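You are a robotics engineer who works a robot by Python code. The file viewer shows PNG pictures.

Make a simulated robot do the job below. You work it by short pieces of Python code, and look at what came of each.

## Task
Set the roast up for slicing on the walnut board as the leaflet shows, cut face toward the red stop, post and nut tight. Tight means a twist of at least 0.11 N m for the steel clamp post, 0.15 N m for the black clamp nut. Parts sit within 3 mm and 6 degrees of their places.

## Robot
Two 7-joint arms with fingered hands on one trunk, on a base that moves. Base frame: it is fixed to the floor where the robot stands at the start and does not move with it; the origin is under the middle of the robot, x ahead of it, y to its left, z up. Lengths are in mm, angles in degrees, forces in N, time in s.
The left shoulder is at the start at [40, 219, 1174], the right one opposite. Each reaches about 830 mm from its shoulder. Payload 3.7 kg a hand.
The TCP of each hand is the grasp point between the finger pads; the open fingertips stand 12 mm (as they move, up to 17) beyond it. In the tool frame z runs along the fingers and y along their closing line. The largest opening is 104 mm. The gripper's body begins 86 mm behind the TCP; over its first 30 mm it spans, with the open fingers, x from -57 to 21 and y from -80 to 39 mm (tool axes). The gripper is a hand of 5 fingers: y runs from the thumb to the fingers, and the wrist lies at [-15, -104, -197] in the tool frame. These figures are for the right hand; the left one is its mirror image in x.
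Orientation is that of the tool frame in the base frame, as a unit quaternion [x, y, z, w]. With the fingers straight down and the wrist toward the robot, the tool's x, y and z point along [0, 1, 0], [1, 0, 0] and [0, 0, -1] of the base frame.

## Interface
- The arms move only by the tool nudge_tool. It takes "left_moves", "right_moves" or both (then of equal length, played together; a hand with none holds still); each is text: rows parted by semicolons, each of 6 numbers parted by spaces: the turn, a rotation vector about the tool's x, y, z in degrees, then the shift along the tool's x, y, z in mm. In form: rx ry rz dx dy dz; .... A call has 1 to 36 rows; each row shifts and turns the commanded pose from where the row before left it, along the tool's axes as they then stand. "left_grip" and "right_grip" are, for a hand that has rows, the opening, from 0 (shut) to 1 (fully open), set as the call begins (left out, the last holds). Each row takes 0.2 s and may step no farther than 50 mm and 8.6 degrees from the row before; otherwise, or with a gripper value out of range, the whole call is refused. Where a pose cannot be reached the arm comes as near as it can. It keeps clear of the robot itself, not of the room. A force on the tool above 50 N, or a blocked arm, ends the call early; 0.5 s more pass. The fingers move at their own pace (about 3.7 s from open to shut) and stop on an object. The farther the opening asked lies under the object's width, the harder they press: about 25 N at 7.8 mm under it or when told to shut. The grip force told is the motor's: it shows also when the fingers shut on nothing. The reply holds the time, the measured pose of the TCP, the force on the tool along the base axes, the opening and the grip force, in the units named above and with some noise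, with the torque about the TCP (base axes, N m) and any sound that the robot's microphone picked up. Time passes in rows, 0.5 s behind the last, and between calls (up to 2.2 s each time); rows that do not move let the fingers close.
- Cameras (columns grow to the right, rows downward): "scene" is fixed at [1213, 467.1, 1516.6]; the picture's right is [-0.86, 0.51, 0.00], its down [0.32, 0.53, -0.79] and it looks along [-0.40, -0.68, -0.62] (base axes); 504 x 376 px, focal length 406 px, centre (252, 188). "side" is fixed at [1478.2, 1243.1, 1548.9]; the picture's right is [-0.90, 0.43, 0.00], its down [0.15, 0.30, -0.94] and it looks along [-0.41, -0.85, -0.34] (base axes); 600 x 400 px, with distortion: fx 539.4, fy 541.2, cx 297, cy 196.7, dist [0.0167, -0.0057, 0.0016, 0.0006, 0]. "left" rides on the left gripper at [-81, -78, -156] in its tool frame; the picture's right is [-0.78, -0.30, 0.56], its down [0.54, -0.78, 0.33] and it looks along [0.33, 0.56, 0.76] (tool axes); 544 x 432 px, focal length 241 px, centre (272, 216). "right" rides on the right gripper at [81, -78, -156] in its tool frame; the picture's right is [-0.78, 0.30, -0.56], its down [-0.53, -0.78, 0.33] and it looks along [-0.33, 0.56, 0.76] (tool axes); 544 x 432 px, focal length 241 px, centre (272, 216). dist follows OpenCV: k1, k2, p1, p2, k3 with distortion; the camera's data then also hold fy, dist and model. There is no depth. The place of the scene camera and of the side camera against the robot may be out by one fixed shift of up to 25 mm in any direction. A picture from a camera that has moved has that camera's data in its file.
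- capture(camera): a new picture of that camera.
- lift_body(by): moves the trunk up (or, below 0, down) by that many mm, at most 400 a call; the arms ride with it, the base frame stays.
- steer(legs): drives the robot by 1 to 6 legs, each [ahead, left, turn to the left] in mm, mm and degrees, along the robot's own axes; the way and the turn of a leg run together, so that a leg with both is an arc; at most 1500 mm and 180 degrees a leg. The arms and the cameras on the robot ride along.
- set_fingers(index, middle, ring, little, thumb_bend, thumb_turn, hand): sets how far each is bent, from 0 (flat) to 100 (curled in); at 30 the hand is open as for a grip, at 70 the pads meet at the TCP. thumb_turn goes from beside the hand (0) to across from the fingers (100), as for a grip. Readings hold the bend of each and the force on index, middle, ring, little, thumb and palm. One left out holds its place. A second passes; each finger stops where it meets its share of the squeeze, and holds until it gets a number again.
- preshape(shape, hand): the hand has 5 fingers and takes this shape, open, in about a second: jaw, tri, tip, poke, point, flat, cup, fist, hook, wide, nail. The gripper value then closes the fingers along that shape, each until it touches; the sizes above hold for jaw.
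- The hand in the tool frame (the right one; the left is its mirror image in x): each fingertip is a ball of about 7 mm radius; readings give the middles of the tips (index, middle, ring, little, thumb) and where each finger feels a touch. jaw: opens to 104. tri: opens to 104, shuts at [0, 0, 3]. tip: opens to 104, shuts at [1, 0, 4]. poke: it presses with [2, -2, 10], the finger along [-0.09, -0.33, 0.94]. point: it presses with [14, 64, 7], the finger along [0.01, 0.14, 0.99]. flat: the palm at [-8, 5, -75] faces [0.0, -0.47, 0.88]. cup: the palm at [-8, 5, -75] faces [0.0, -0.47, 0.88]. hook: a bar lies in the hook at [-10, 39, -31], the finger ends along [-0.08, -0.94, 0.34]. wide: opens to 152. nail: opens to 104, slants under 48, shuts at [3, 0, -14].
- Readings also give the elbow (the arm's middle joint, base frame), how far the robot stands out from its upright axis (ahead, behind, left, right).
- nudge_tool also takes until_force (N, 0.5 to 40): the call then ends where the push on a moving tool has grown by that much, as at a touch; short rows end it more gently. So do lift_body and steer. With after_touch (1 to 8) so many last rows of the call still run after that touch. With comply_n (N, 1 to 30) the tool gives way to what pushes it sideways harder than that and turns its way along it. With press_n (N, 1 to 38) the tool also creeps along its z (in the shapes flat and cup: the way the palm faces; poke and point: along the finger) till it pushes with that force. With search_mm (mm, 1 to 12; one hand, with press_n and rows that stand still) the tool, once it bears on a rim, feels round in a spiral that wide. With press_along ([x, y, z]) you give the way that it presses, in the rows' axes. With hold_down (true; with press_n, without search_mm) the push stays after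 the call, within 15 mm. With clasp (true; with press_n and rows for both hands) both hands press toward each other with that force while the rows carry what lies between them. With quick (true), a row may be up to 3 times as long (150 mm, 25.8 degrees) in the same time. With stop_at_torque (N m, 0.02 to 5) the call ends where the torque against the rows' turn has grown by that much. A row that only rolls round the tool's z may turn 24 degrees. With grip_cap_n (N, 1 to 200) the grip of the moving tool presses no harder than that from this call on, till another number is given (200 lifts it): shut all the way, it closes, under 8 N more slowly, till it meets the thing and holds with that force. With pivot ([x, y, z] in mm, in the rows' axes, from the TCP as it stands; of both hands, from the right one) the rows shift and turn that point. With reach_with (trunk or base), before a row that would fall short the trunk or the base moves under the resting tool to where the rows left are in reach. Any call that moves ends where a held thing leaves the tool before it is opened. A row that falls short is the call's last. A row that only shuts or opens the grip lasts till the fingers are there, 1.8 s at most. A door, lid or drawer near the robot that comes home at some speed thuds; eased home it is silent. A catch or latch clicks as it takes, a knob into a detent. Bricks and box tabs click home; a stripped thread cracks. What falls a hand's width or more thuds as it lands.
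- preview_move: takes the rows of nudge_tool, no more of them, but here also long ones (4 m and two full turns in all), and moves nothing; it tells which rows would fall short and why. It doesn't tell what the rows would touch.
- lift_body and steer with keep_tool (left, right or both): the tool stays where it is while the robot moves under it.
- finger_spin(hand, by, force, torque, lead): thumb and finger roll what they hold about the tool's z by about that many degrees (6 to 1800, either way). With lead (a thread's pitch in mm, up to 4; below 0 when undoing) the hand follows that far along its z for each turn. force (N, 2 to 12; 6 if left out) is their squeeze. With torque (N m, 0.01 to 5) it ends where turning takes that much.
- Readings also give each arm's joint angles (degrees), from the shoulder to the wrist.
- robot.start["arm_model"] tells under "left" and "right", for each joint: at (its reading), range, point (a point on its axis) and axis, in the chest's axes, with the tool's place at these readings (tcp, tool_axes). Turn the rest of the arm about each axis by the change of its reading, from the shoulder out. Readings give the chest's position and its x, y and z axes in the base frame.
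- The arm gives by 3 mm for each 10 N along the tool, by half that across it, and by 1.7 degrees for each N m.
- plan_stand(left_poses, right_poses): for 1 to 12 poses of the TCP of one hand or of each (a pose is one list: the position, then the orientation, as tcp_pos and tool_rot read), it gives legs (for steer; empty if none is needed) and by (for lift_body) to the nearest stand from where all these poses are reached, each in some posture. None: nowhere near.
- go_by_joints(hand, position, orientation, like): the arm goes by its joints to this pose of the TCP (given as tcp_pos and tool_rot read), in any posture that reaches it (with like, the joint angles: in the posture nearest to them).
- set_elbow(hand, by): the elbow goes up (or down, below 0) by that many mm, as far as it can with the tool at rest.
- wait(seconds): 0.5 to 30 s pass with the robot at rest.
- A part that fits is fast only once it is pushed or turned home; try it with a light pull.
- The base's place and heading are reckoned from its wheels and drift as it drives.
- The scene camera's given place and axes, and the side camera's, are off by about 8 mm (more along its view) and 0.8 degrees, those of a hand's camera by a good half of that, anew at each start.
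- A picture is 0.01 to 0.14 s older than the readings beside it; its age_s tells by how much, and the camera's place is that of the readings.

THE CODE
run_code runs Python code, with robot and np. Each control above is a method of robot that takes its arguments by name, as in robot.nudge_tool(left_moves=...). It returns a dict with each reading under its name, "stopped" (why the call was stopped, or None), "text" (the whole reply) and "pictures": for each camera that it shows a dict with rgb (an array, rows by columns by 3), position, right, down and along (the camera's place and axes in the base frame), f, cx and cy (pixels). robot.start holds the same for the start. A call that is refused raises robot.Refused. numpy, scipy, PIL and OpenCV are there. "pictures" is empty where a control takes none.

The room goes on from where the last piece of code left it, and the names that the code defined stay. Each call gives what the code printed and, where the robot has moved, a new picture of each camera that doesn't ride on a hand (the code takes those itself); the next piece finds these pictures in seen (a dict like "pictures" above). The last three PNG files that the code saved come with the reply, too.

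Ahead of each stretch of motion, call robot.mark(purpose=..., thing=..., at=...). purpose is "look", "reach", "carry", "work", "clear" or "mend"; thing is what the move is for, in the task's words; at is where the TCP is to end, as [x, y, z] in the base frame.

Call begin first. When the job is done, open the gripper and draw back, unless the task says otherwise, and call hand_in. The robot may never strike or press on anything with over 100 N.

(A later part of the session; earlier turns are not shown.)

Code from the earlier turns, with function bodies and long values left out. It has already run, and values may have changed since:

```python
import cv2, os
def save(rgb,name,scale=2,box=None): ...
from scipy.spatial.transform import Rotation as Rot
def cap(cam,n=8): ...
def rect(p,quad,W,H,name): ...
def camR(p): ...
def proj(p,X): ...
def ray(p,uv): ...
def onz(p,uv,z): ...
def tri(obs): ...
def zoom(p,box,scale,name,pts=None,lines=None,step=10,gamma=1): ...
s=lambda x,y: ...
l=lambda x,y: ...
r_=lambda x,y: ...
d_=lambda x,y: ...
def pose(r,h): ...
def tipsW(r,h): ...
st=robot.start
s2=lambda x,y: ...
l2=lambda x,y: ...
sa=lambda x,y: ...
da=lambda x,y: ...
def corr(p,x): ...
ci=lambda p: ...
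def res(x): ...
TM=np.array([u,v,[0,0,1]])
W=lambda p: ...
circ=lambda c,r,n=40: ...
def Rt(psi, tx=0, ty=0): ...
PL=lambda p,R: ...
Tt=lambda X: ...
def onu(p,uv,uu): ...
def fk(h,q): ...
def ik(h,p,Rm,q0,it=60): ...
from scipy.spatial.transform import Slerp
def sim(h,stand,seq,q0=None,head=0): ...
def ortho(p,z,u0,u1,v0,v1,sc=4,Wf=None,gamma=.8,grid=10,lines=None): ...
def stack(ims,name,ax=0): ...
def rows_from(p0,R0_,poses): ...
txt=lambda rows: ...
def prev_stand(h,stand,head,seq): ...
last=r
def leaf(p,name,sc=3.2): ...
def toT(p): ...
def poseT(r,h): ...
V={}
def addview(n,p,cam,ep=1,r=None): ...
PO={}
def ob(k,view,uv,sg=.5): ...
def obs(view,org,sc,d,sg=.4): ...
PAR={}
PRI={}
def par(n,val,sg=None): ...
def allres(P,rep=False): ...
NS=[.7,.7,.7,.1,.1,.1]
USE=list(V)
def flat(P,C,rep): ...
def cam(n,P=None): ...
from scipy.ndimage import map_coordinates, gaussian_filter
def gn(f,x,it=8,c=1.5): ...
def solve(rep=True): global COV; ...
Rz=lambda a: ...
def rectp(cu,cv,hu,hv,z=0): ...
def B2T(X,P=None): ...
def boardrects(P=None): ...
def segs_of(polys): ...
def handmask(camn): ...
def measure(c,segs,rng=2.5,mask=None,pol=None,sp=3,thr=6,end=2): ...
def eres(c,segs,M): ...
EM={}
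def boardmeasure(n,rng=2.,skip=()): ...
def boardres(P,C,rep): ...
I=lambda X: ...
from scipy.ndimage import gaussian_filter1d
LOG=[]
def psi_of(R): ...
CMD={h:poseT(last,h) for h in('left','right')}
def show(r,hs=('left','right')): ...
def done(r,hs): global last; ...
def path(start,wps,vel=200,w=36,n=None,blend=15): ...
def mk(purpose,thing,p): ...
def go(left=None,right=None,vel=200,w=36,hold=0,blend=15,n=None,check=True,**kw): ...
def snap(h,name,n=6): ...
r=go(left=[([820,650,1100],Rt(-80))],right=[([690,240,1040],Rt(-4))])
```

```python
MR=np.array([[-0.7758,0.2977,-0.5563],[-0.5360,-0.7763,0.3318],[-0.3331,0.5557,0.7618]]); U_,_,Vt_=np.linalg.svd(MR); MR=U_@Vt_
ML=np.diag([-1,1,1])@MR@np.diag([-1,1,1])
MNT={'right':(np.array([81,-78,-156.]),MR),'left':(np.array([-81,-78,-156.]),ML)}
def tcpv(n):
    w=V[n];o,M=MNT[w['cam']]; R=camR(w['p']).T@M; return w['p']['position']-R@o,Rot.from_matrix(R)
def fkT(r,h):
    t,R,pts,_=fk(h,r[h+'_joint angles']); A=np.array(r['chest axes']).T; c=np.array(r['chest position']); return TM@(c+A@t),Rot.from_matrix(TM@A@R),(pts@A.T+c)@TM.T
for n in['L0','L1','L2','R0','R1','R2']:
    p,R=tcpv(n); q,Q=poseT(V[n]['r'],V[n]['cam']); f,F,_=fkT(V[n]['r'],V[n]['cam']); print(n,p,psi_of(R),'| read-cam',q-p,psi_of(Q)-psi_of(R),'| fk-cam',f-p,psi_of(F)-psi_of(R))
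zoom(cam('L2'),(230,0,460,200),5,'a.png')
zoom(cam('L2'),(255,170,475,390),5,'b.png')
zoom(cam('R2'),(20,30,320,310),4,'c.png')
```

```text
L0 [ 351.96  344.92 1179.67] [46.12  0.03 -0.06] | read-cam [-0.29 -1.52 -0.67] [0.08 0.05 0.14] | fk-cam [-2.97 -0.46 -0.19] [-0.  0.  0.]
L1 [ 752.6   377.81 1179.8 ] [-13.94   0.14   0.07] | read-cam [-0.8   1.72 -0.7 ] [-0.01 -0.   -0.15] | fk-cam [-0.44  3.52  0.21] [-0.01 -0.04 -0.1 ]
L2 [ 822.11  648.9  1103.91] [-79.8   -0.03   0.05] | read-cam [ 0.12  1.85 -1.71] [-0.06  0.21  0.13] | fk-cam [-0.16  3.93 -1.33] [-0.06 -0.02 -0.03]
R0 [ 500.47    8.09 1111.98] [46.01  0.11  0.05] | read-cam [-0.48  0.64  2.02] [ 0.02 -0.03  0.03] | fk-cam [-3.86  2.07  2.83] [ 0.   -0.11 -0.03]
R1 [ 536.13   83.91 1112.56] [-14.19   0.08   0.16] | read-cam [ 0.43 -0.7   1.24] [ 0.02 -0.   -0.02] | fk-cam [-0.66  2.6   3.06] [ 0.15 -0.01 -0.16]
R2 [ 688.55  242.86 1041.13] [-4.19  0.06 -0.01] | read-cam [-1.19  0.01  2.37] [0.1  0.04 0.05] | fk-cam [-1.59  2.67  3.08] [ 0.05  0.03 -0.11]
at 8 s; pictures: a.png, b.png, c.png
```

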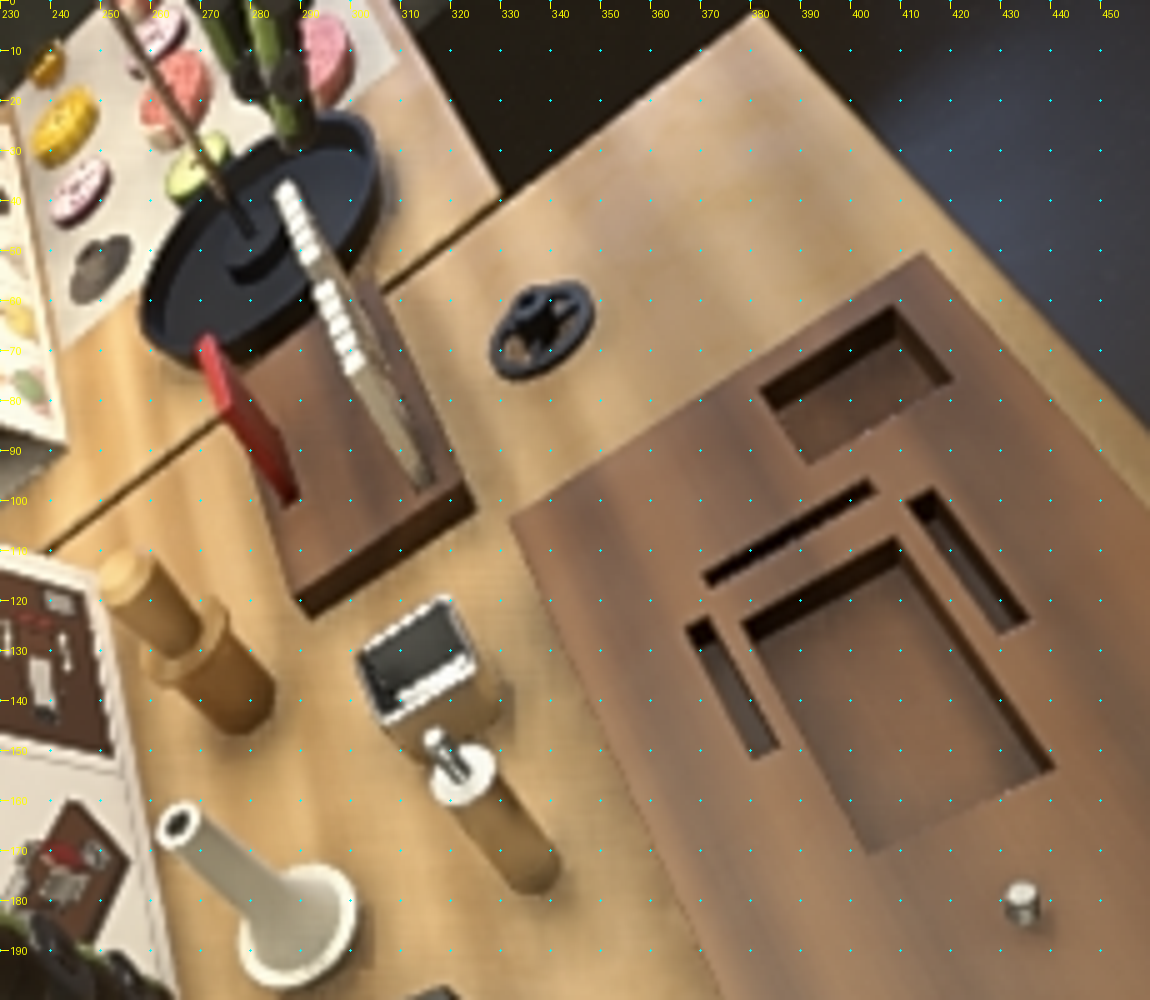

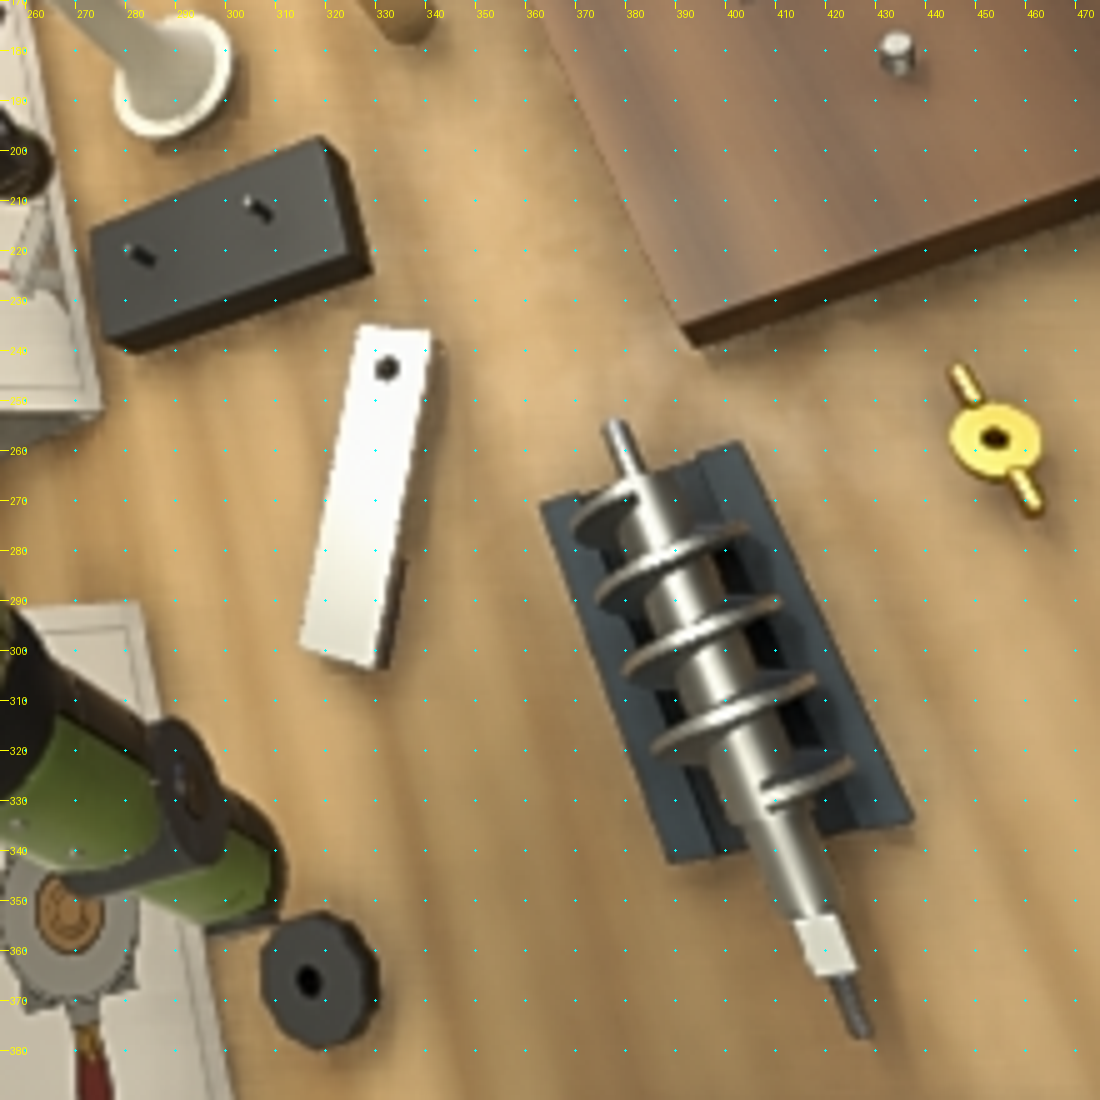

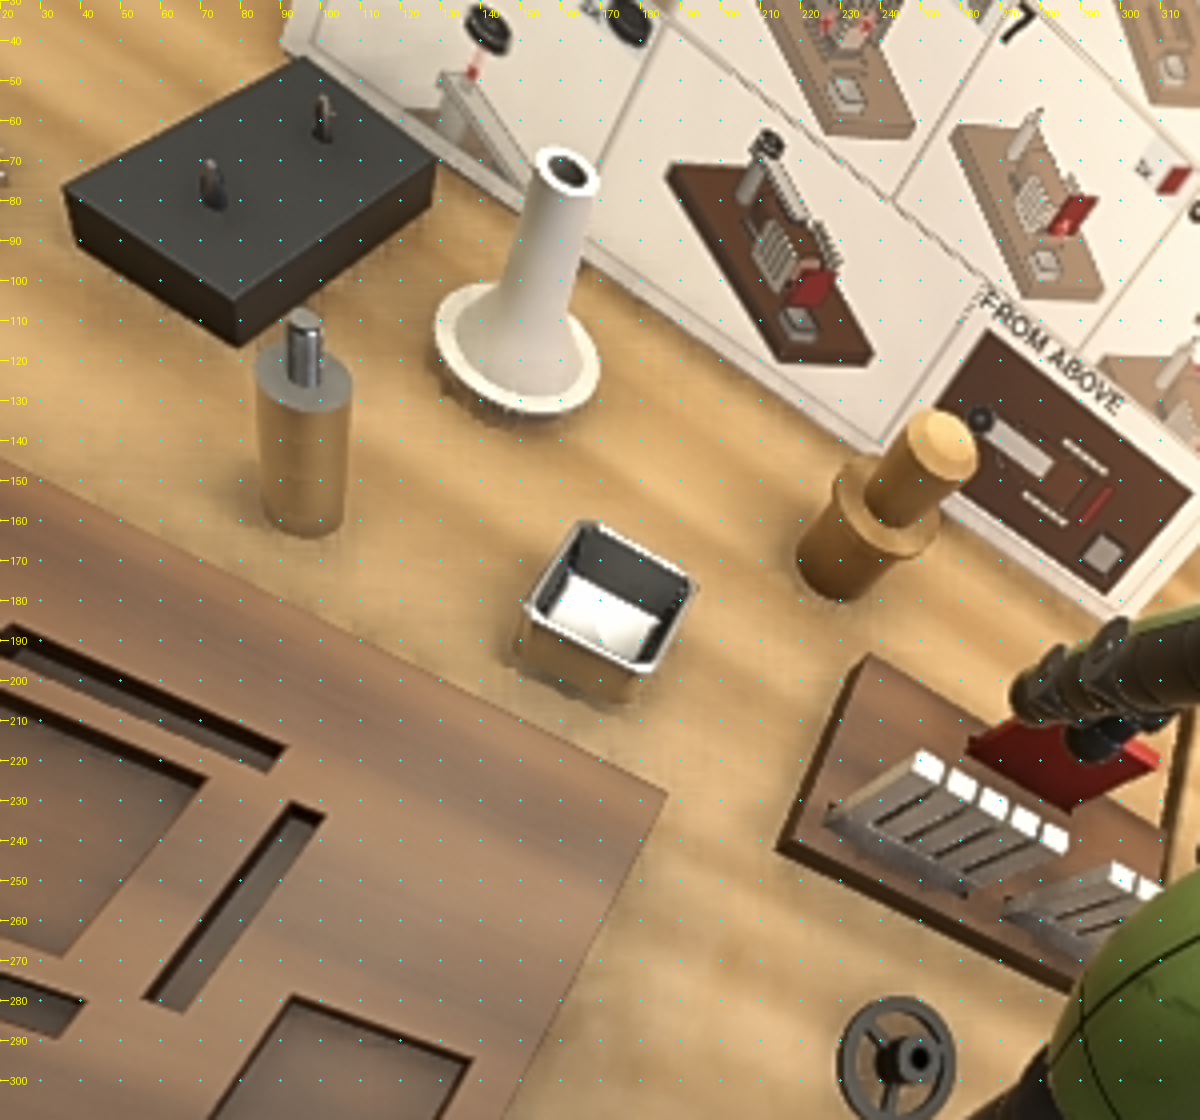

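```python
obs('L2',(230,0),5,dict(C=(922,253),D=(509,520),tablec=(757,14),rackc=(465,482),rack3=(297,599),pusher=(126,574),funnel=(178,824),posttop=(433,738),stud=(1022,893)))
obs('L2',(255,170),5,dict(A=(682,326),wing=(995,438),barhole=(387,368),nut=(309,982),pl1=(324,135),pl2=(349,250),pl3=(105,340),pl4=(89,231),b1=(360,325),b2=(432,331),b3=(375,669),b4=(301,645),lf3=(102,412),sp1=(247,201),sp2=(128,247)))
obs('R2',(20,30),4,dict(D=(668,793),wheel=(920,1058),rack3=(870,653),pusher=(943,444),funnel=(567,172),posttop=(304,317),pl1=(234,301),pl2=(62,188),pl3=(302,56),pl4=(437,160),t1=(928,767),t2=(961,785),t3=(993,803),t4=(1024,821),t5=(1054,838),sp1=(210,163),sp2=(323,97)))
ob('lf2','L2',[254/2,158/2],.7);ob('lf2','R2',[836/2,107/2],.7);ob('tablec','R2',[553/2,839/2],.7)
USE=list(V)
for rg in (3,1.5,1.2):
    for n in USE: boardmeasure(n,rg)
    solve(rg==1.2)
for k in PO: print(k,PAR['p_'+k],COV['p_'+k])
stack([ortho(cam(n),896,765,840,305,380,5,I) for n in('L1','R1','R2','L2')],'a.png',1)
```

```text
S pts rms 0.46 [('posttop', array([-1.2, -1. ])), ('rackc', array([-0.5,  1.3])), ('lf3', array([1.7, 0.2]))]
D pts rms 0.4 [('A', array([-0.3, -1.4]))]
L0 pts rms 0.42 []
R0 pts rms 0.46 [('posttop', array([ 1.2, -1.2])), ('tablec', array([1.3, 0. ]))]
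L1 pts rms 0.25 []
R1 pts rms 0.13 []
L2 pts rms 0.2 []
R2 pts rms 0.17 []
S edges 158 rms 0.18 med 0.1
D edges 86 rms 0.29 med 0.19
L0 edges 235 rms 0.21 med 0.13
R0 edges 204 rms 0.21 med 0.12
L1 edges 335 rms 0.25 med 0.12
R1 edges 102 rms 0.22 med 0.12
L2 edges 323 rms 0.3 med 0.18
R2 edges 385 rms 0.23 med 0.19
m_scene [-1.67  0.44 -4.46  0.34 -0.59  0.73] +- [4.46 4.43 7.7  0.25 0.24 0.13]
m_side [ 4.09  0.35 -0.67  0.09  0.17 -0.18] +- [4.7  4.5  8.83 0.22 0.25 0.14]
shift [-11.47   3.6    1.44]
m_left [4.25 1.15 2.99 0.17 0.27 0.49] +- [1.46 1.15 2.27 0.13 0.17 0.13]
m_right [ 0.67 -3.09 -6.29 -0.18  0.11 -0.16] +- [1.41 1.75 2.14 0.16 0.16 0.13]
drift [ -7.36 -16.22   0.15]
n_L0 [ 0.24 -0.08 -0.17 -0.02 -0.01  0.04]
n_R0 [-0.05 -0.33 -0.39  0.09 -0.    0.01]
n_L1 [-0.38  0.02  0.05  0.01 -0.01 -0.05]
n_R1 [ 0.13  0.05  0.8  -0.08  0.07 -0.01]
i_scene [-0.1   0.82  0.   -0.09] +- [0.67 1.54 1.63 0.64]
i_side [0.02 0.06 0.29 0.01] +- [0.66 1.85 1.86 0.7 ]
i_left [-0.29  1.27  0.1  -0.11] +- [0.41 0.68 0.46 0.14]
i_right [-0.91 -0.38  0.31 -0.07] +- [0.47 0.73 0.61 0.18]
board [665.2  444.57 888.83  -0.06] +- [1.27 1.03 1.72 0.16]
shape [  79.91  150.17    9.78   25.85   52.81   37.21  -20.06    4.52   32.61  -66.06   28.72    4.6   -40.43 -112.11   23.91]
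n_L2 [0.3  0.12 0.21 0.03 0.04 0.04]
n_R2 [-0.04  0.13 -0.44 -0.02 -0.06 -0.01]
A [744.37 594.77 888.76] [1.21 1.08 1.78]
B [585.43 594.6  888.61] [1.53 1.29 1.78]
C [585.03 294.51 888.55] [1.52 1.31 1.76]
D [744.59 294.65 888.69] [1.26 1.16 1.78]
Bb [585.69 593.63 863.39] [1.65 1.6  2.01]
stud [665.21 544.12 900.06] [1.31 1.12 1.82]
posttop [789.23 436.13 953.04] [1.12 0.97 1.73]
barhole [834.09 570.07 876.04] [1.24 1.15 2.12]
funnel [884.48 415.4  959.34] [1.14 0.99 1.75]
wheel [699.64 170.56 879.29] [1.5  1.47 1.98]
rackc [754.65 245.98 878.44] [1.36 1.28 1.94]
pl1 [828.79 480.45 883.99] [1.14 1.   1.93]
pl2 [831.78 528.33 885.18] [1.13 1.02 1.88]
nut [910.41 738.24 878.3 ] [1.39 1.38 2.06]
stuf_top [ 658.16  879.01 1089.04] [2.   2.24 1.83]
stuf_b1 [620.89 830.96 865.3 ] [1.95 2.08 2.34]
ring [618.06 720.32 880.78] [1.8  1.91 2.25]
wing [688.64 644.84 873.04] [1.35 1.22 2.  ]
tablec [560.75  64.49 857.63] [1.89 1.92 1.99]
lf1 [1099.98  541.74 1125.9 ] [1.96 1.86 1.89]
lf2 [1102.49  120.96 1125.16] [2.13 1.86 1.78]
lf3 [952.71 540.38 864.21] [1.4  1.22 2.31]
pusher [885.87 272.43 958.42] [1.28 1.19 1.77]
rack2 [754.66  76.46 878.29] [1.72 1.94 2.66]
rack3 [844.31 246.7  878.36] [1.39 1.29 2.05]
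t1 [769.65 231.43 946.66] [1.33 1.27 1.77]
t2 [769.72 218.16 946.67] [1.35 1.3  1.77]
t3 [769.71 204.93 946.67] [1.37 1.33 1.77]
t4 [769.7  191.41 946.67] [1.38 1.37 1.77]
t5 [769.84 177.93 946.68] [1.4  1.41 1.77]
t6 [769.98 146.52 946.68] [1.47 1.5  1.77]
t7 [769.87 133.02 946.68] [1.49 1.54 1.77]
t8 [769.87 119.59 946.67] [1.51 1.59 1.77]
t9 [770.03 105.88 946.66] [1.53 1.63 1.77]
t10 [770.12  92.17 946.65] [1.55 1.68 1.77]
red1 [830.67 188.81 938.27] [1.68 1.42 2.29]
red2 [830.04 134.35 939.23] [1.74 1.63 2.32]
lf4 [954.3  119.08 862.47] [2.98 1.93 3.43]
pl3 [933.74 522.03 884.75] [1.3  1.09 2.  ]
pl4 [931.83 473.29 883.  ] [1.35 1.07 2.04]
Traceback (most recent call last):
  File "code20", line 10, in <module>
    for k in PO: print(k,PAR['p_'+k],COV['p_'+k])
                         ~~~^^^^^^^^
KeyError: 'p_b1'
at 8 s; pictures: none, as the robot has not moved
```

```python
def obj(X,c,yaw): return np.asarray(X,float)@Rz(yaw).T+c
stack([ortho(cam(n),897,765,830,310,375,5,I,lines=[obj(rectp(0,0,21,21),[797.5,341.5,897],1.7)]) for n in('L1','R1','R2','L2')],'a.png',1)
zoom(cam('R2'),(135,150,205,215),12,'b.png',lines=[obj(rectp(0,0,22,22),[797.5,341.5,897],1.7),obj(rectp(0,0,22,22),[797.5,341.5,863.5],1.7)])
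# pocket depth
c=cam('L2'); zoom(c,(355,50,450,180),8,'c.png',lines=[q-[0,0,14] for q in boardrects()[1:]]+boardrects()[1:])
```

```text
at 8 s; pictures: a.png, b.png, c.png
```

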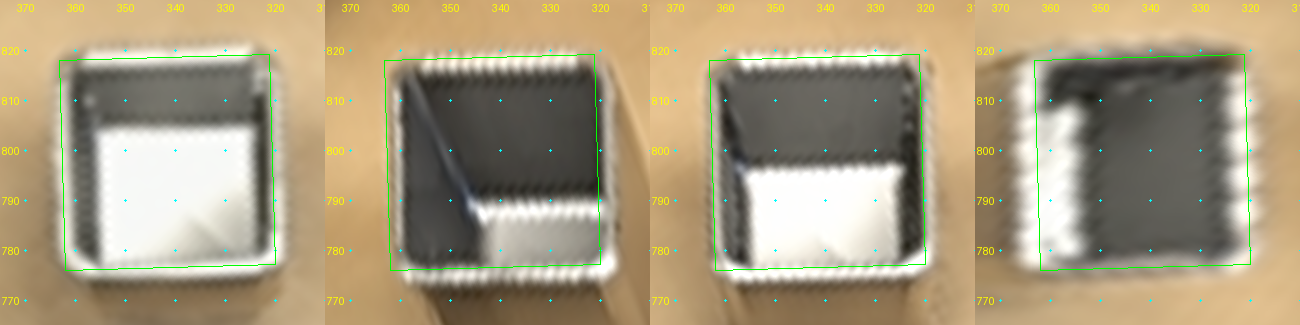

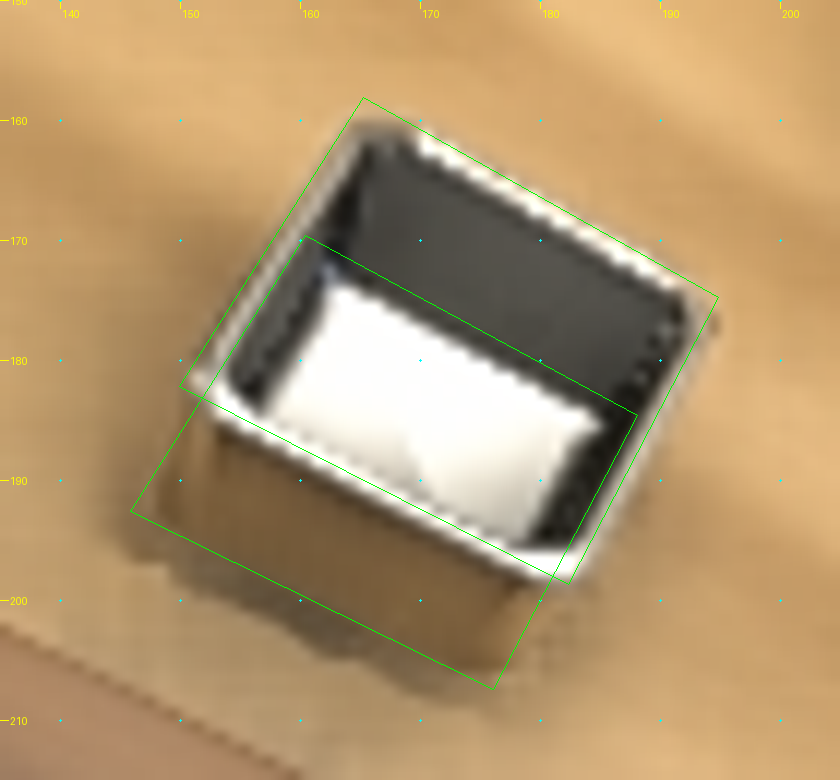

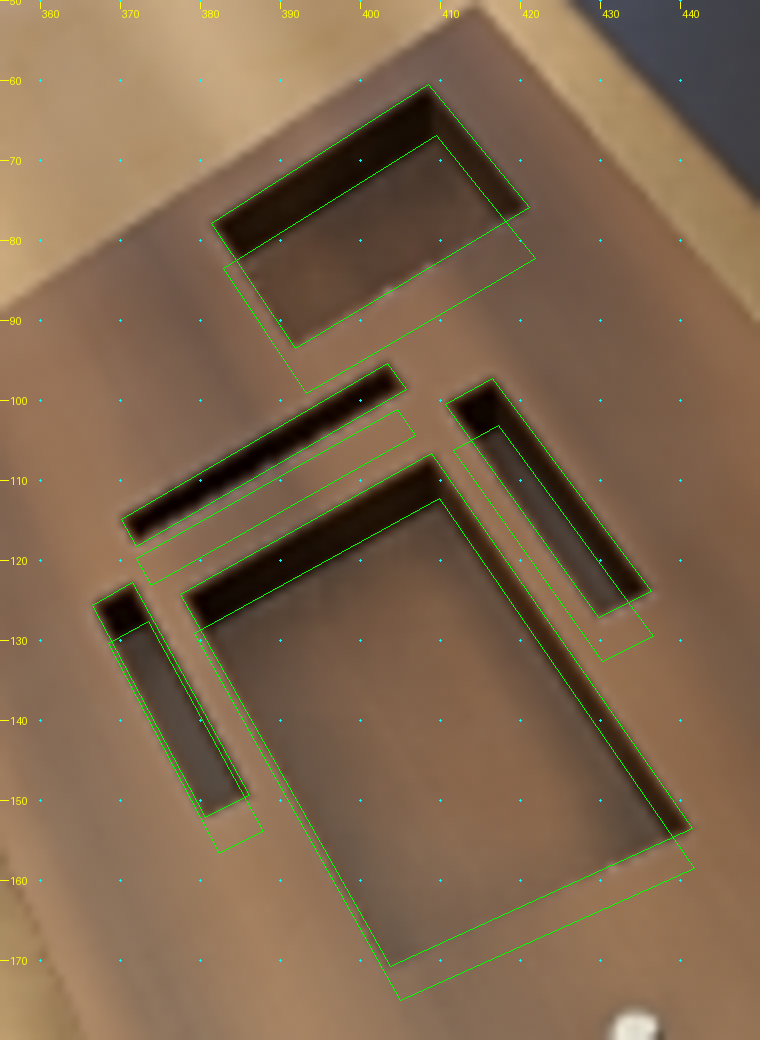

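```python
def sync(h,n):
    CMD[h]=tcpv(n)
sync('right','R2');sync('left','L2')
cup=np.array([796,340.7,898.5])
r=go(right=[([785,330,975],Rt(1)),(cup+[0,0,35],Rt(1.7))],right_grip=.64,vel=150)
print(r['right_fingertips'])
snap('right','R3');snap('left','L3');print(tcpv('R3')[0],psi_of(tcpv('R3')[1]))
def tipsT(r,h,P=None):
    p,R=P or poseT(r,h); return p+R.apply(np.array(r[h+'_fingertips']))
tp=tipsT(r,'right',tcpv('R3'))
zoom(cam('R3'),(0,0,544,432),2,'r.png',lines=boardrects()+[obj(rectp(0,0,21,21),cup,1.7)],pts=tp,step=50)
zoom(cam('L3'),(240,40,380,170),7,'l.png',lines=[obj(rectp(0,0,21,21),cup,1.7)],pts=tp)
```

```text
t 10.3 stopped None chest z 1173.7 {"right joints allow a turn about the tool's z of": [130.0, -30.0]}
right [793.4  339.12 933.1 ] [ 2.19 -0.15  0.06] cmd [796.  340.7 933.5] [1.7 0.  0. ] 
   F [-0.29  0.42 -0.8 ] T [-0.01 -0.04  0.03] w 66.1 g 0.1 [0.0, 0.0, 0.0, 0.0, 0.0, 0.0] 
   q [67.9, 26.4, -68.8, 99.2, -136.7, 79.0, -129.8] elb [ 499.  104. 1072.]
[[9.1, 40.1, 3.7], [-8.6, 40.1, 3.9], [-24.9, -6.0, -54.7], [-36.2, -8.8, -61.9], [0.3, -41.3, 3.5]]
[794.32 338.16 929.83] [ 2.15 -0.14  0.05]
at 10 s; pictures: scene, side, r.png, l.png
```

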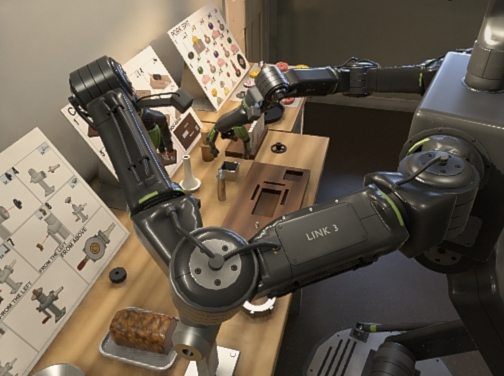

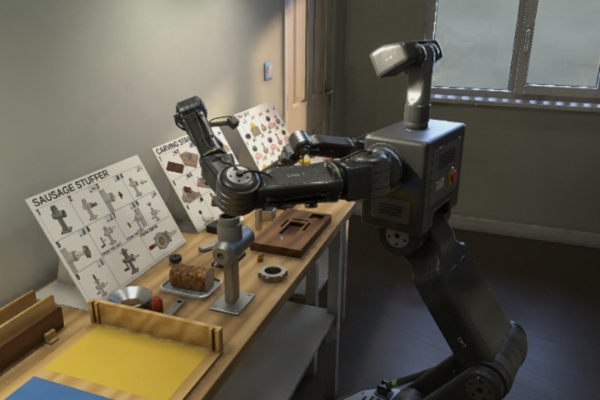

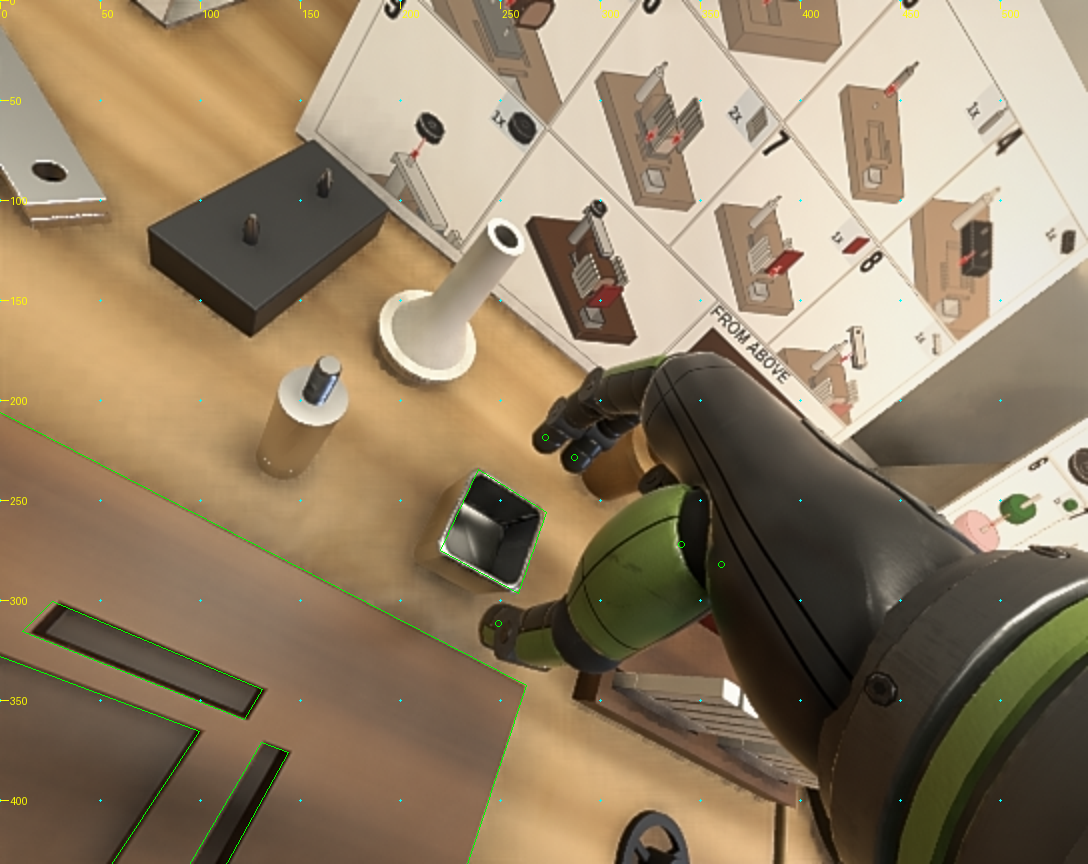

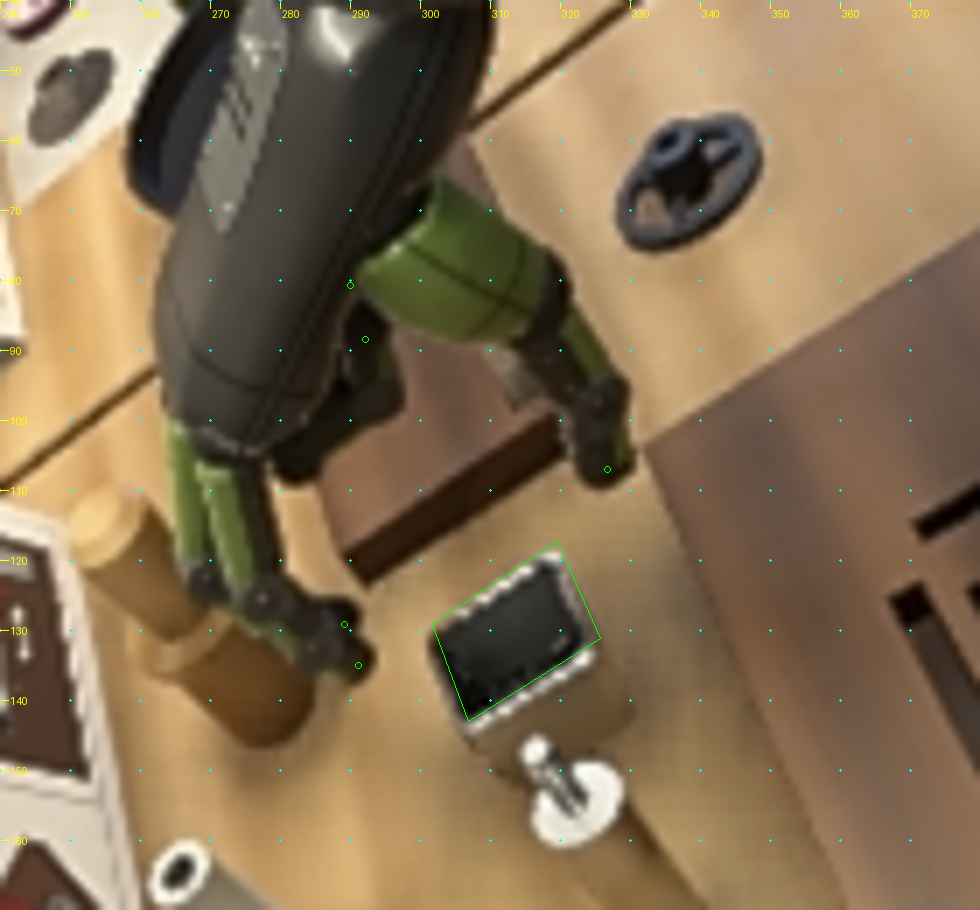

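```python
def refit_mount():
    for h in('left','right'):
        o=[tcpv(n)[1].inv().apply(w['p']['position']-poseT(w['r'],h)[0]) for n,w in V.items() if w['cam']==h]
        MNT[h]=(np.mean(o,0),MNT[h][1]); print(h,len(o),np.mean(o,0),np.std(o,0))
refit_mount()
tp=tipsT(last,'right',tcpv('R3'))
zoom(cam('R3'),(0,50,280,250),5,'a.png')
zoom(cam('R3'),(205,195,325,345),8,'b.png',pts=tp,gamma=.6)
print(tcpv('L2')[0],tcpv('L3')[0])
```

```text
left 4 [ -81.38  -76.5  -157.2 ] [0.82 0.26 0.52]
right 4 [  80.72  -77.66 -153.77] [0.64 0.72 0.73]
[ 822.22  650.45 1102.7 ] [ 822.28  651.02 1102.63]
at 10 s; pictures: a.png, b.png
```

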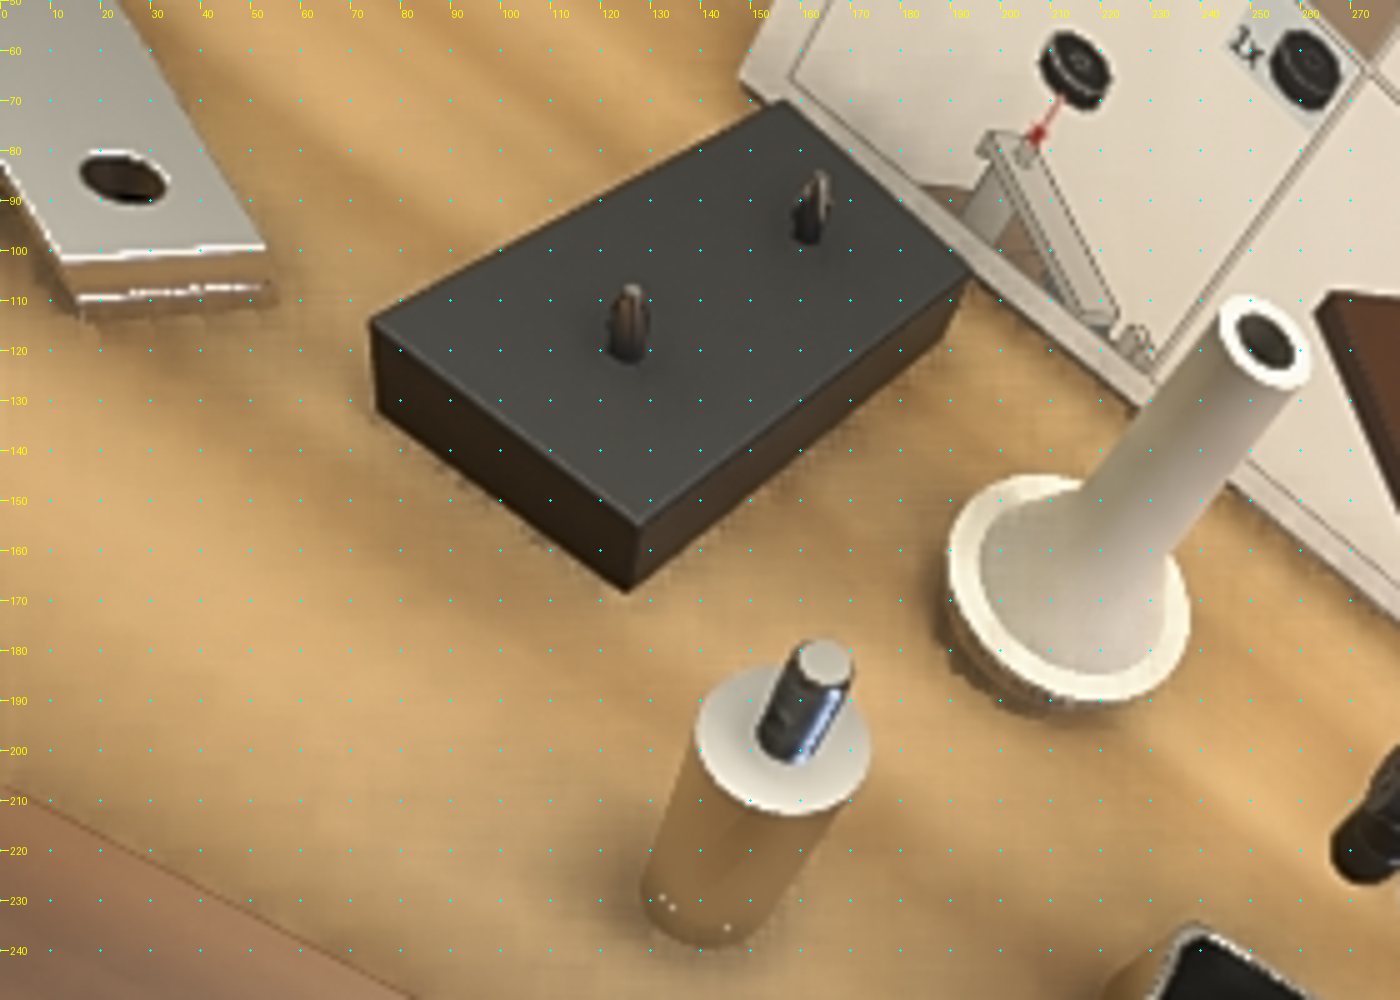

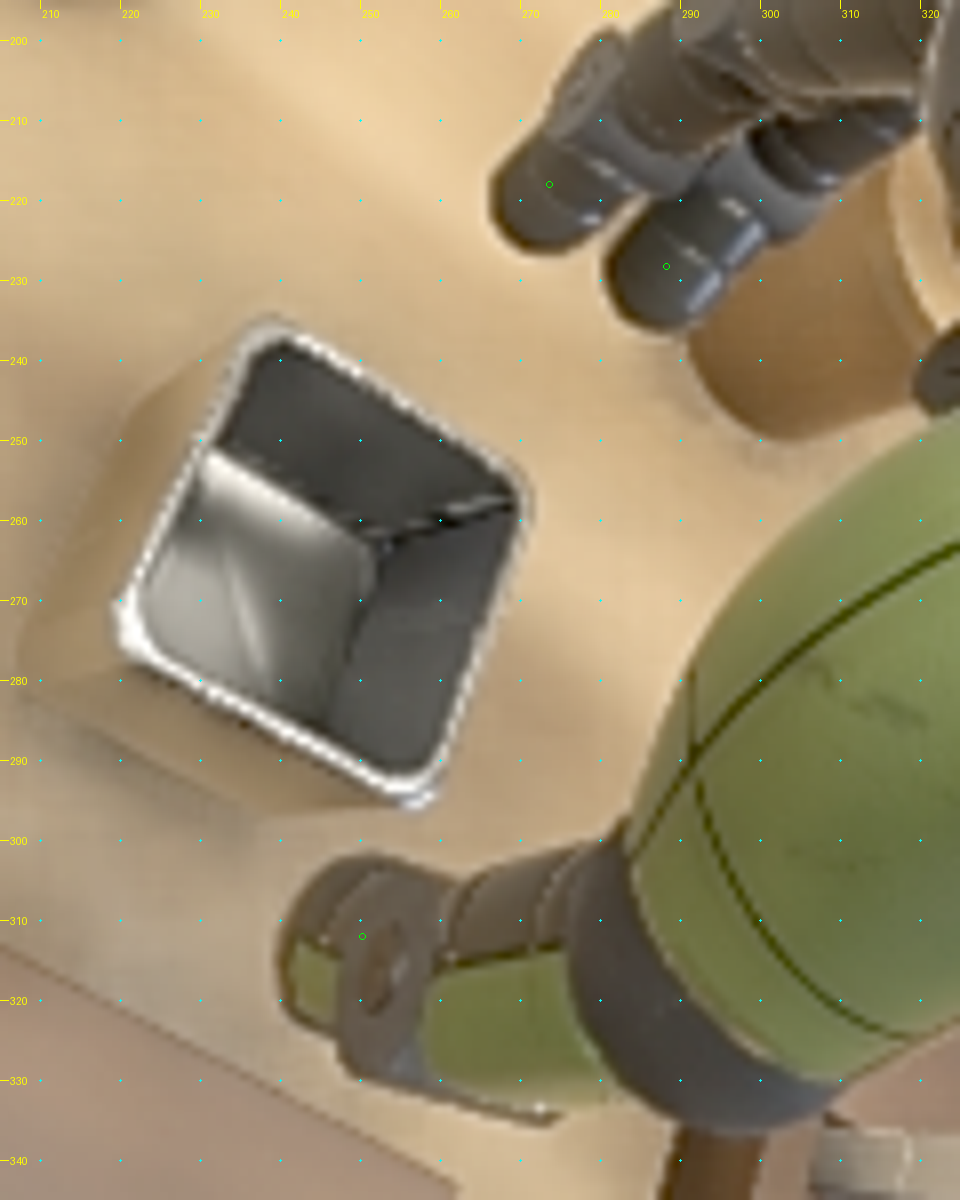

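```python
obs('R3',(0,50),5,dict(funnel=(1265,341),posttop=(826,662),pl1=(638,523),pl2=(369,321),pl3=(782,99),pl4=(974,270),sp1=(632,288),sp2=(820,174),barhole=(123,178),b1=(265,246),b2=(62,260),lf3=(738,79)))
TIPO=[]  # view, hand-view, finger index, uv
for i,uv in((0,(549,195)),(1,(665,272)),(4,(365,944))): TIPO.append(('R3','R3',i,np.array([205,195])+np.array(uv)/8))
for i,uv in((0,(348,660)),(1,(336,620)),(4,(601,458))): TIPO.append(('L3','R3',i,np.array([240,40])+np.array(uv)/7))
def tipres(P,C,rep):
    e=np.array([proj(C[n],TIPC[m][i])-uv for n,m,i,uv in TIPO if n in C])
    if rep: print('tips',e.ravel())
    return e.ravel()/.8
def update(new,skips={},rep=True):
    global TIPC
    TIPC={m:tipsT(V[m]['r'],V[m]['cam'],tcpv(m)) for _,m,_,_ in TIPO}
    for n in new:
        if n not in USE: USE.append(n)
    for rg in (3,1.2):
        for n in new: boardmeasure(n,rg,skips.get(n,()))
        solve(False)
    if rep:
        allres(PAR,True)
        for n in ['m_left','m_right','i_left','i_right','board']+['n_'+n for n in new]: print(n,PAR[n],'+-',COV[n])
EXTRA=[boardres,tipres]
update(['R3','L3'])
def fitobj(model,x0,views,sg=None,rngs=(2.5,1.2),pol=None,use=None,masks={},thr=6,sp=3,rep=True):
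    x=np.array(x0,float); x0=x.copy(); sg=np.full(len(x),50.) if sg is None else np.array(sg,float); C={n:cam(n) for n in views}
    for rg in rngs:
        Ms={}
        for n in views:
            M=measure(C[n],model(x),rg,masks.get(n),pol,sp=sp,thr=thr)
            if use and n in use: M=M[np.isin(M[:,0],use[n])]
            Ms[n]=M
        def f(y):
            s_=model(y); return np.concatenate([eres(C[n],s_,Ms[n])/.4 for n in views]+[(y-x0)/sg])
        x,Cv=gn(f,x)
    if rep: print('fit',x,'+-',np.sqrt(np.diag(Cv)),{n:(len(Ms[n]),round(float(eres(C[n],model(x),Ms[n]).std()),2)) for n in views})
    return x
def shrink(sg,a):
    d=sg[:,1]-sg[:,0]; d=d/np.linalg.norm(d,axis=1)[:,None]; return np.stack([sg[:,0]+a*d,sg[:,1]-a*d],1)
cupm=lambda x:shrink(segs_of([obj(rectp(0,0,x[4],x[4]),x[:3],x[3])]),3)
xc=fitobj(cupm,[*cup,1.7,19.5],['R3','L3','R2','R1','L1'],pol=[1]*4,use={'R2':[0,2,3],'R1':[0,3],'L1':[0,2,3]})
print(tcpv('R3')[0])
```

```text
S pts rms 0.48 [('rackc', array([-0.5,  1.3])), ('lf3', array([1.8, 0.3]))]
D pts rms 0.4 [('A', array([-0.3, -1.4]))]
L0 pts rms 0.43 [('C', array([-1.2, -0.3]))]
R0 pts rms 0.49 [('posttop', array([ 1.3, -1.3])), ('tablec', array([1.3, 0.1]))]
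L1 pts rms 0.25 [('lf2', array([-1.3, -0. ]))]
R1 pts rms 0.13 []
L2 pts rms 0.2 []
R2 pts rms 0.19 []
R3 pts rms 0.15 []
S edges 158 rms 0.18 med 0.09
D edges 86 rms 0.29 med 0.19
L0 edges 235 rms 0.23 med 0.15
R0 edges 204 rms 0.22 med 0.13
L1 edges 335 rms 0.26 med 0.12
R1 edges 102 rms 0.23 med 0.15
L2 edges 323 rms 0.3 med 0.2
R2 edges 385 rms 0.23 med 0.15
R3 edges 291 rms 0.39 med 0.31
L3 edges 326 rms 0.26 med 0.19
tips [ 0.06 -0.2   0.03  0.29  0.03 -0.61  0.62 -0.12  0.33 -0.24  0.21  0.48]
m_left [4.57 1.45 3.44 0.17 0.27 0.51] +- [1.04 0.78 2.07 0.12 0.16 0.11]
m_right [ 0.49 -3.22 -8.03 -0.09  0.21 -0.12] +- [0.81 0.86 1.55 0.15 0.14 0.11]
i_left [-0.27  1.22  0.09 -0.04] +- [0.39 0.66 0.43 0.13]
i_right [-0.33  0.24 -0.03 -0.13] +- [0.39 0.68 0.57 0.15]
board [665.37 444.72 887.97  -0.08] +- [0.5  0.64 0.9  0.13]
n_R3 [ 0.33 -0.7  -1.27  0.03  0.02  0.09] +- [0.56 0.57 0.66 0.08 0.08 0.07]
n_L3 [ 0.18  0.02 -0.03  0.01  0.02  0.05] +- [0.57 0.55 0.54 0.07 0.08 0.08]
fit [798.37 340.64 893.57   1.14  20.45] +- [0.14 0.09 0.24 0.36 0.06] {'R3': (38, 0.2), 'L3': (12, 0.44), 'R2': (18, 0.12), 'R1': (12, 0.05), 'L1': (15, 0.22)}
[793.96 338.43 932.05]
at 10 s; pictures: none, as the robot has not moved
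```

```python
sync('right','R3')
r=go(right=[([798.3,340.6,891.5],Rt(1.3))],right_grip=.57,vel=70)
def now(h):
    p=toT(robot.capture(camera=h)['pictures'][h]); o,M=MNT[h]; R=camR(p).T@M; return p['position']-R@o,Rot.from_matrix(R)
p,R=now('right');print(p,psi_of(R))
def grip(h,g,capn=None,n=1,**kw):
    a={h+'_moves':txt(np.zeros((n,6))),h+'_grip':g}
    if capn: a['grip_cap_n']=capn
    r=done(robot.nudge_tool(**a,**kw),[h]); print('   tips',r[h+'_fingertips']); return r
if np.linalg.norm(p-CMD['right'][0])<2.5:
    r=grip('right',0.3,10); print(r['text'])
snap('right','R4');snap('left','L4');print(tcpv('R4')[0],psi_of(tcpv('R4')[1]))
stack([zoom(cam('R4'),(215,200,335,335),6,'b.png',lines=cupm(xc)),zoom(cam('L4'),(260,70,360,180),6,'b.png',lines=cupm(xc))],'b.png',1)
```

```text
t 11.6 stopped None chest z 1173.7 {"right joints allow a turn about the tool's z of": [130.0, -30.0]}
right [799.1  341.13 893.4 ] [1.21 0.   0.  ] cmd [798.3 340.6 891.5] [1.3 0.  0. ] 
   F [-0.41 -0.57  0.6 ] T [-0.02  0.05 -0.02] w 59.0 g 0.1 [0.1, 0.1, 0.0, 0.1, 0.0, 0.0] 
   q [64.8, 25.4, -71.3, 96.3, -140.6, 75.2, -128.3] elb [ 496.  109. 1057.]
[799.81 341.99 894.17] [ 1.12 -0.03  0.07]
[799.81 341.99 894.17] [ 1.12 -0.03  0.07]
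at 12 s; pictures: scene, side, b.png
```

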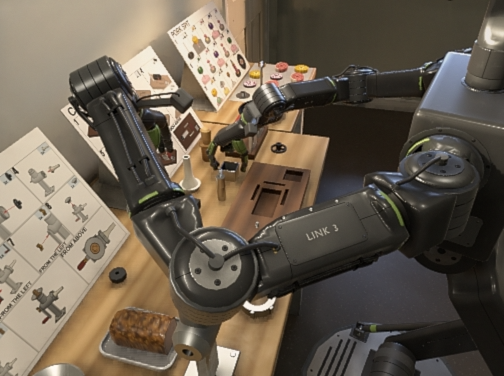

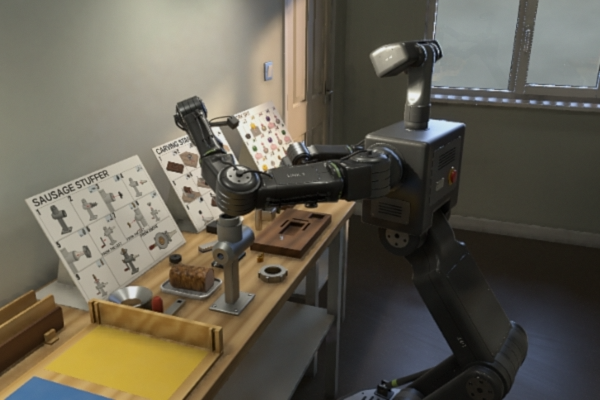

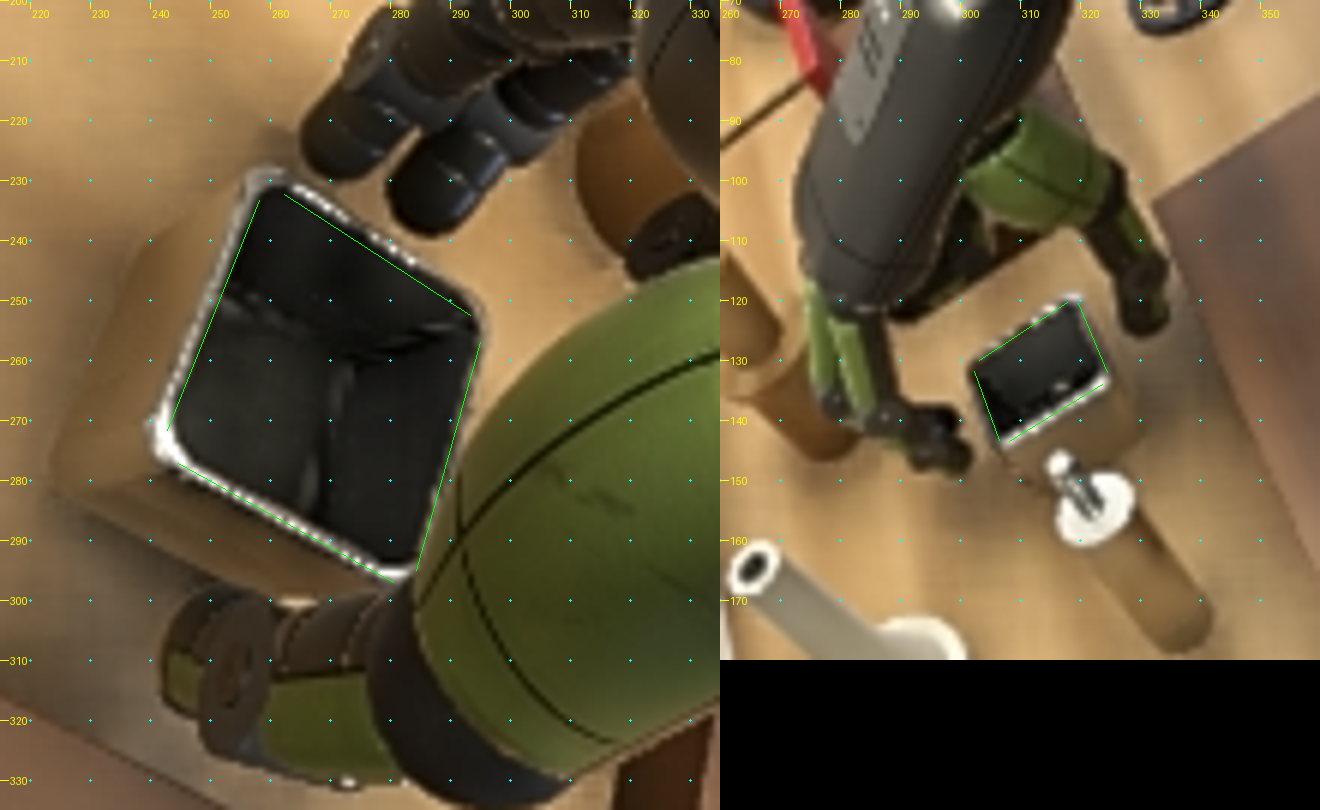

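```python
NS=[1.,1.,1.,.1,.1,.1]
for n in V:
    if 'n_'+n in PRI: PRI['n_'+n]=(np.zeros(6),np.array(NS))
par('cup0',xc)
CE={n:measure(cam(n),cupm(xc),2.5,None,[1]*4) for n in['R3','R4','L3']}
def cupres(P,C,rep): s_=cupm(P['cup0']); return np.concatenate([eres(C[n],s_,M)/.5 for n,M in CE.items() if n in C])
EXTRA=[boardres,tipres,cupres]
update(['R4'])
def tcpc(n):
    w=V[n];o,M=MNT[w['cam']]; q=corr(w['p'],PAR.get('n_'+n,np.zeros(6))); R=camR(q).T@M; return q['position']-R@o,Rot.from_matrix(R)
for n in['R1','R2','R3','R4']: print(n,tcpc(n)[0],tcpv(n)[0],poseT(V[n]['r'],'right')[0],fkT(V[n]['r'],'right')[0])
print(PAR['cup0'])
zoom(cam('R4'),(0,0,544,432),2,'r.png',lines=boardrects(),pts=[PAR[k] for k in PAR if k in('p_funnel','p_posttop','p_pl1','p_pl2','p_pl3','p_barhole')],step=50)
```

```text
S pts rms 0.48 [('rackc', array([-0.5,  1.3])), ('lf3', array([1.8, 0.3]))]
D pts rms 0.4 [('A', array([-0.3, -1.4]))]
L0 pts rms 0.43 [('C', array([-1.2, -0.3]))]
R0 pts rms 0.49 [('posttop', array([ 1.3, -1.3])), ('tablec', array([ 1.4, -0. ]))]
L1 pts rms 0.25 [('lf2', array([-1.2, -0.1]))]
R1 pts rms 0.13 []
L2 pts rms 0.2 []
R2 pts rms 0.18 []
R3 pts rms 0.16 []
S edges 158 rms 0.19 med 0.09
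D edges 86 rms 0.29 med 0.2
L0 edges 235 rms 0.24 med 0.16
R0 edges 204 rms 0.23 med 0.15
L1 edges 335 rms 0.27 med 0.14
R1 edges 102 rms 0.23 med 0.17
L2 edges 323 rms 0.3 med 0.22
R2 edges 385 rms 0.25 med 0.16
R3 edges 291 rms 0.32 med 0.17
L3 edges 326 rms 0.27 med 0.21
R4 edges 277 rms 0.3 med 0.26
tips [ 0.09 -0.12  0.06  0.38  0.01 -0.57  0.52 -0.13  0.24 -0.24  0.11  0.49]
m_left [4.6  1.58 3.25 0.16 0.28 0.51] +- [1.12 0.86 2.11 0.13 0.16 0.11]
m_right [ 0.55 -2.56 -8.17 -0.09  0.16 -0.12] +- [0.79 0.87 1.47 0.15 0.14 0.11]
i_left [-0.31  1.22  0.18 -0.03] +- [0.4  0.67 0.44 0.14]
i_right [-0.27  0.09  0.17 -0.21] +- [0.38 0.67 0.56 0.15]
board [665.18 444.77 887.87  -0.08] +- [0.52 0.66 0.94 0.14]
n_R4 [ 0.05  0.53 -0.38  0.   -0.01 -0.  ] +- [0.63 0.62 0.68 0.08 0.08 0.07]
R1 [ 536.27   83.16 1113.43] [ 535.87   84.27 1114.78] [ 536.55   83.22 1113.8 ] [ 535.47   86.52 1115.62]
R2 [ 688.12  243.13 1042.61] [ 688.24  243.17 1043.36] [ 687.36  242.87 1043.5 ] [ 686.96  245.54 1044.21]
R3 [794.4  339.33 933.6 ] [793.96 338.43 932.05] [793.4  339.12 933.1 ] [791.97 341.86 935.31]
R4 [799.21 341.81 894.3 ] [799.81 341.99 894.17] [799.1  341.13 893.4 ] [796.86 344.02 896.18]
[798.59 340.77 893.74   1.36  20.64]
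at 12 s; pictures: r.png
```

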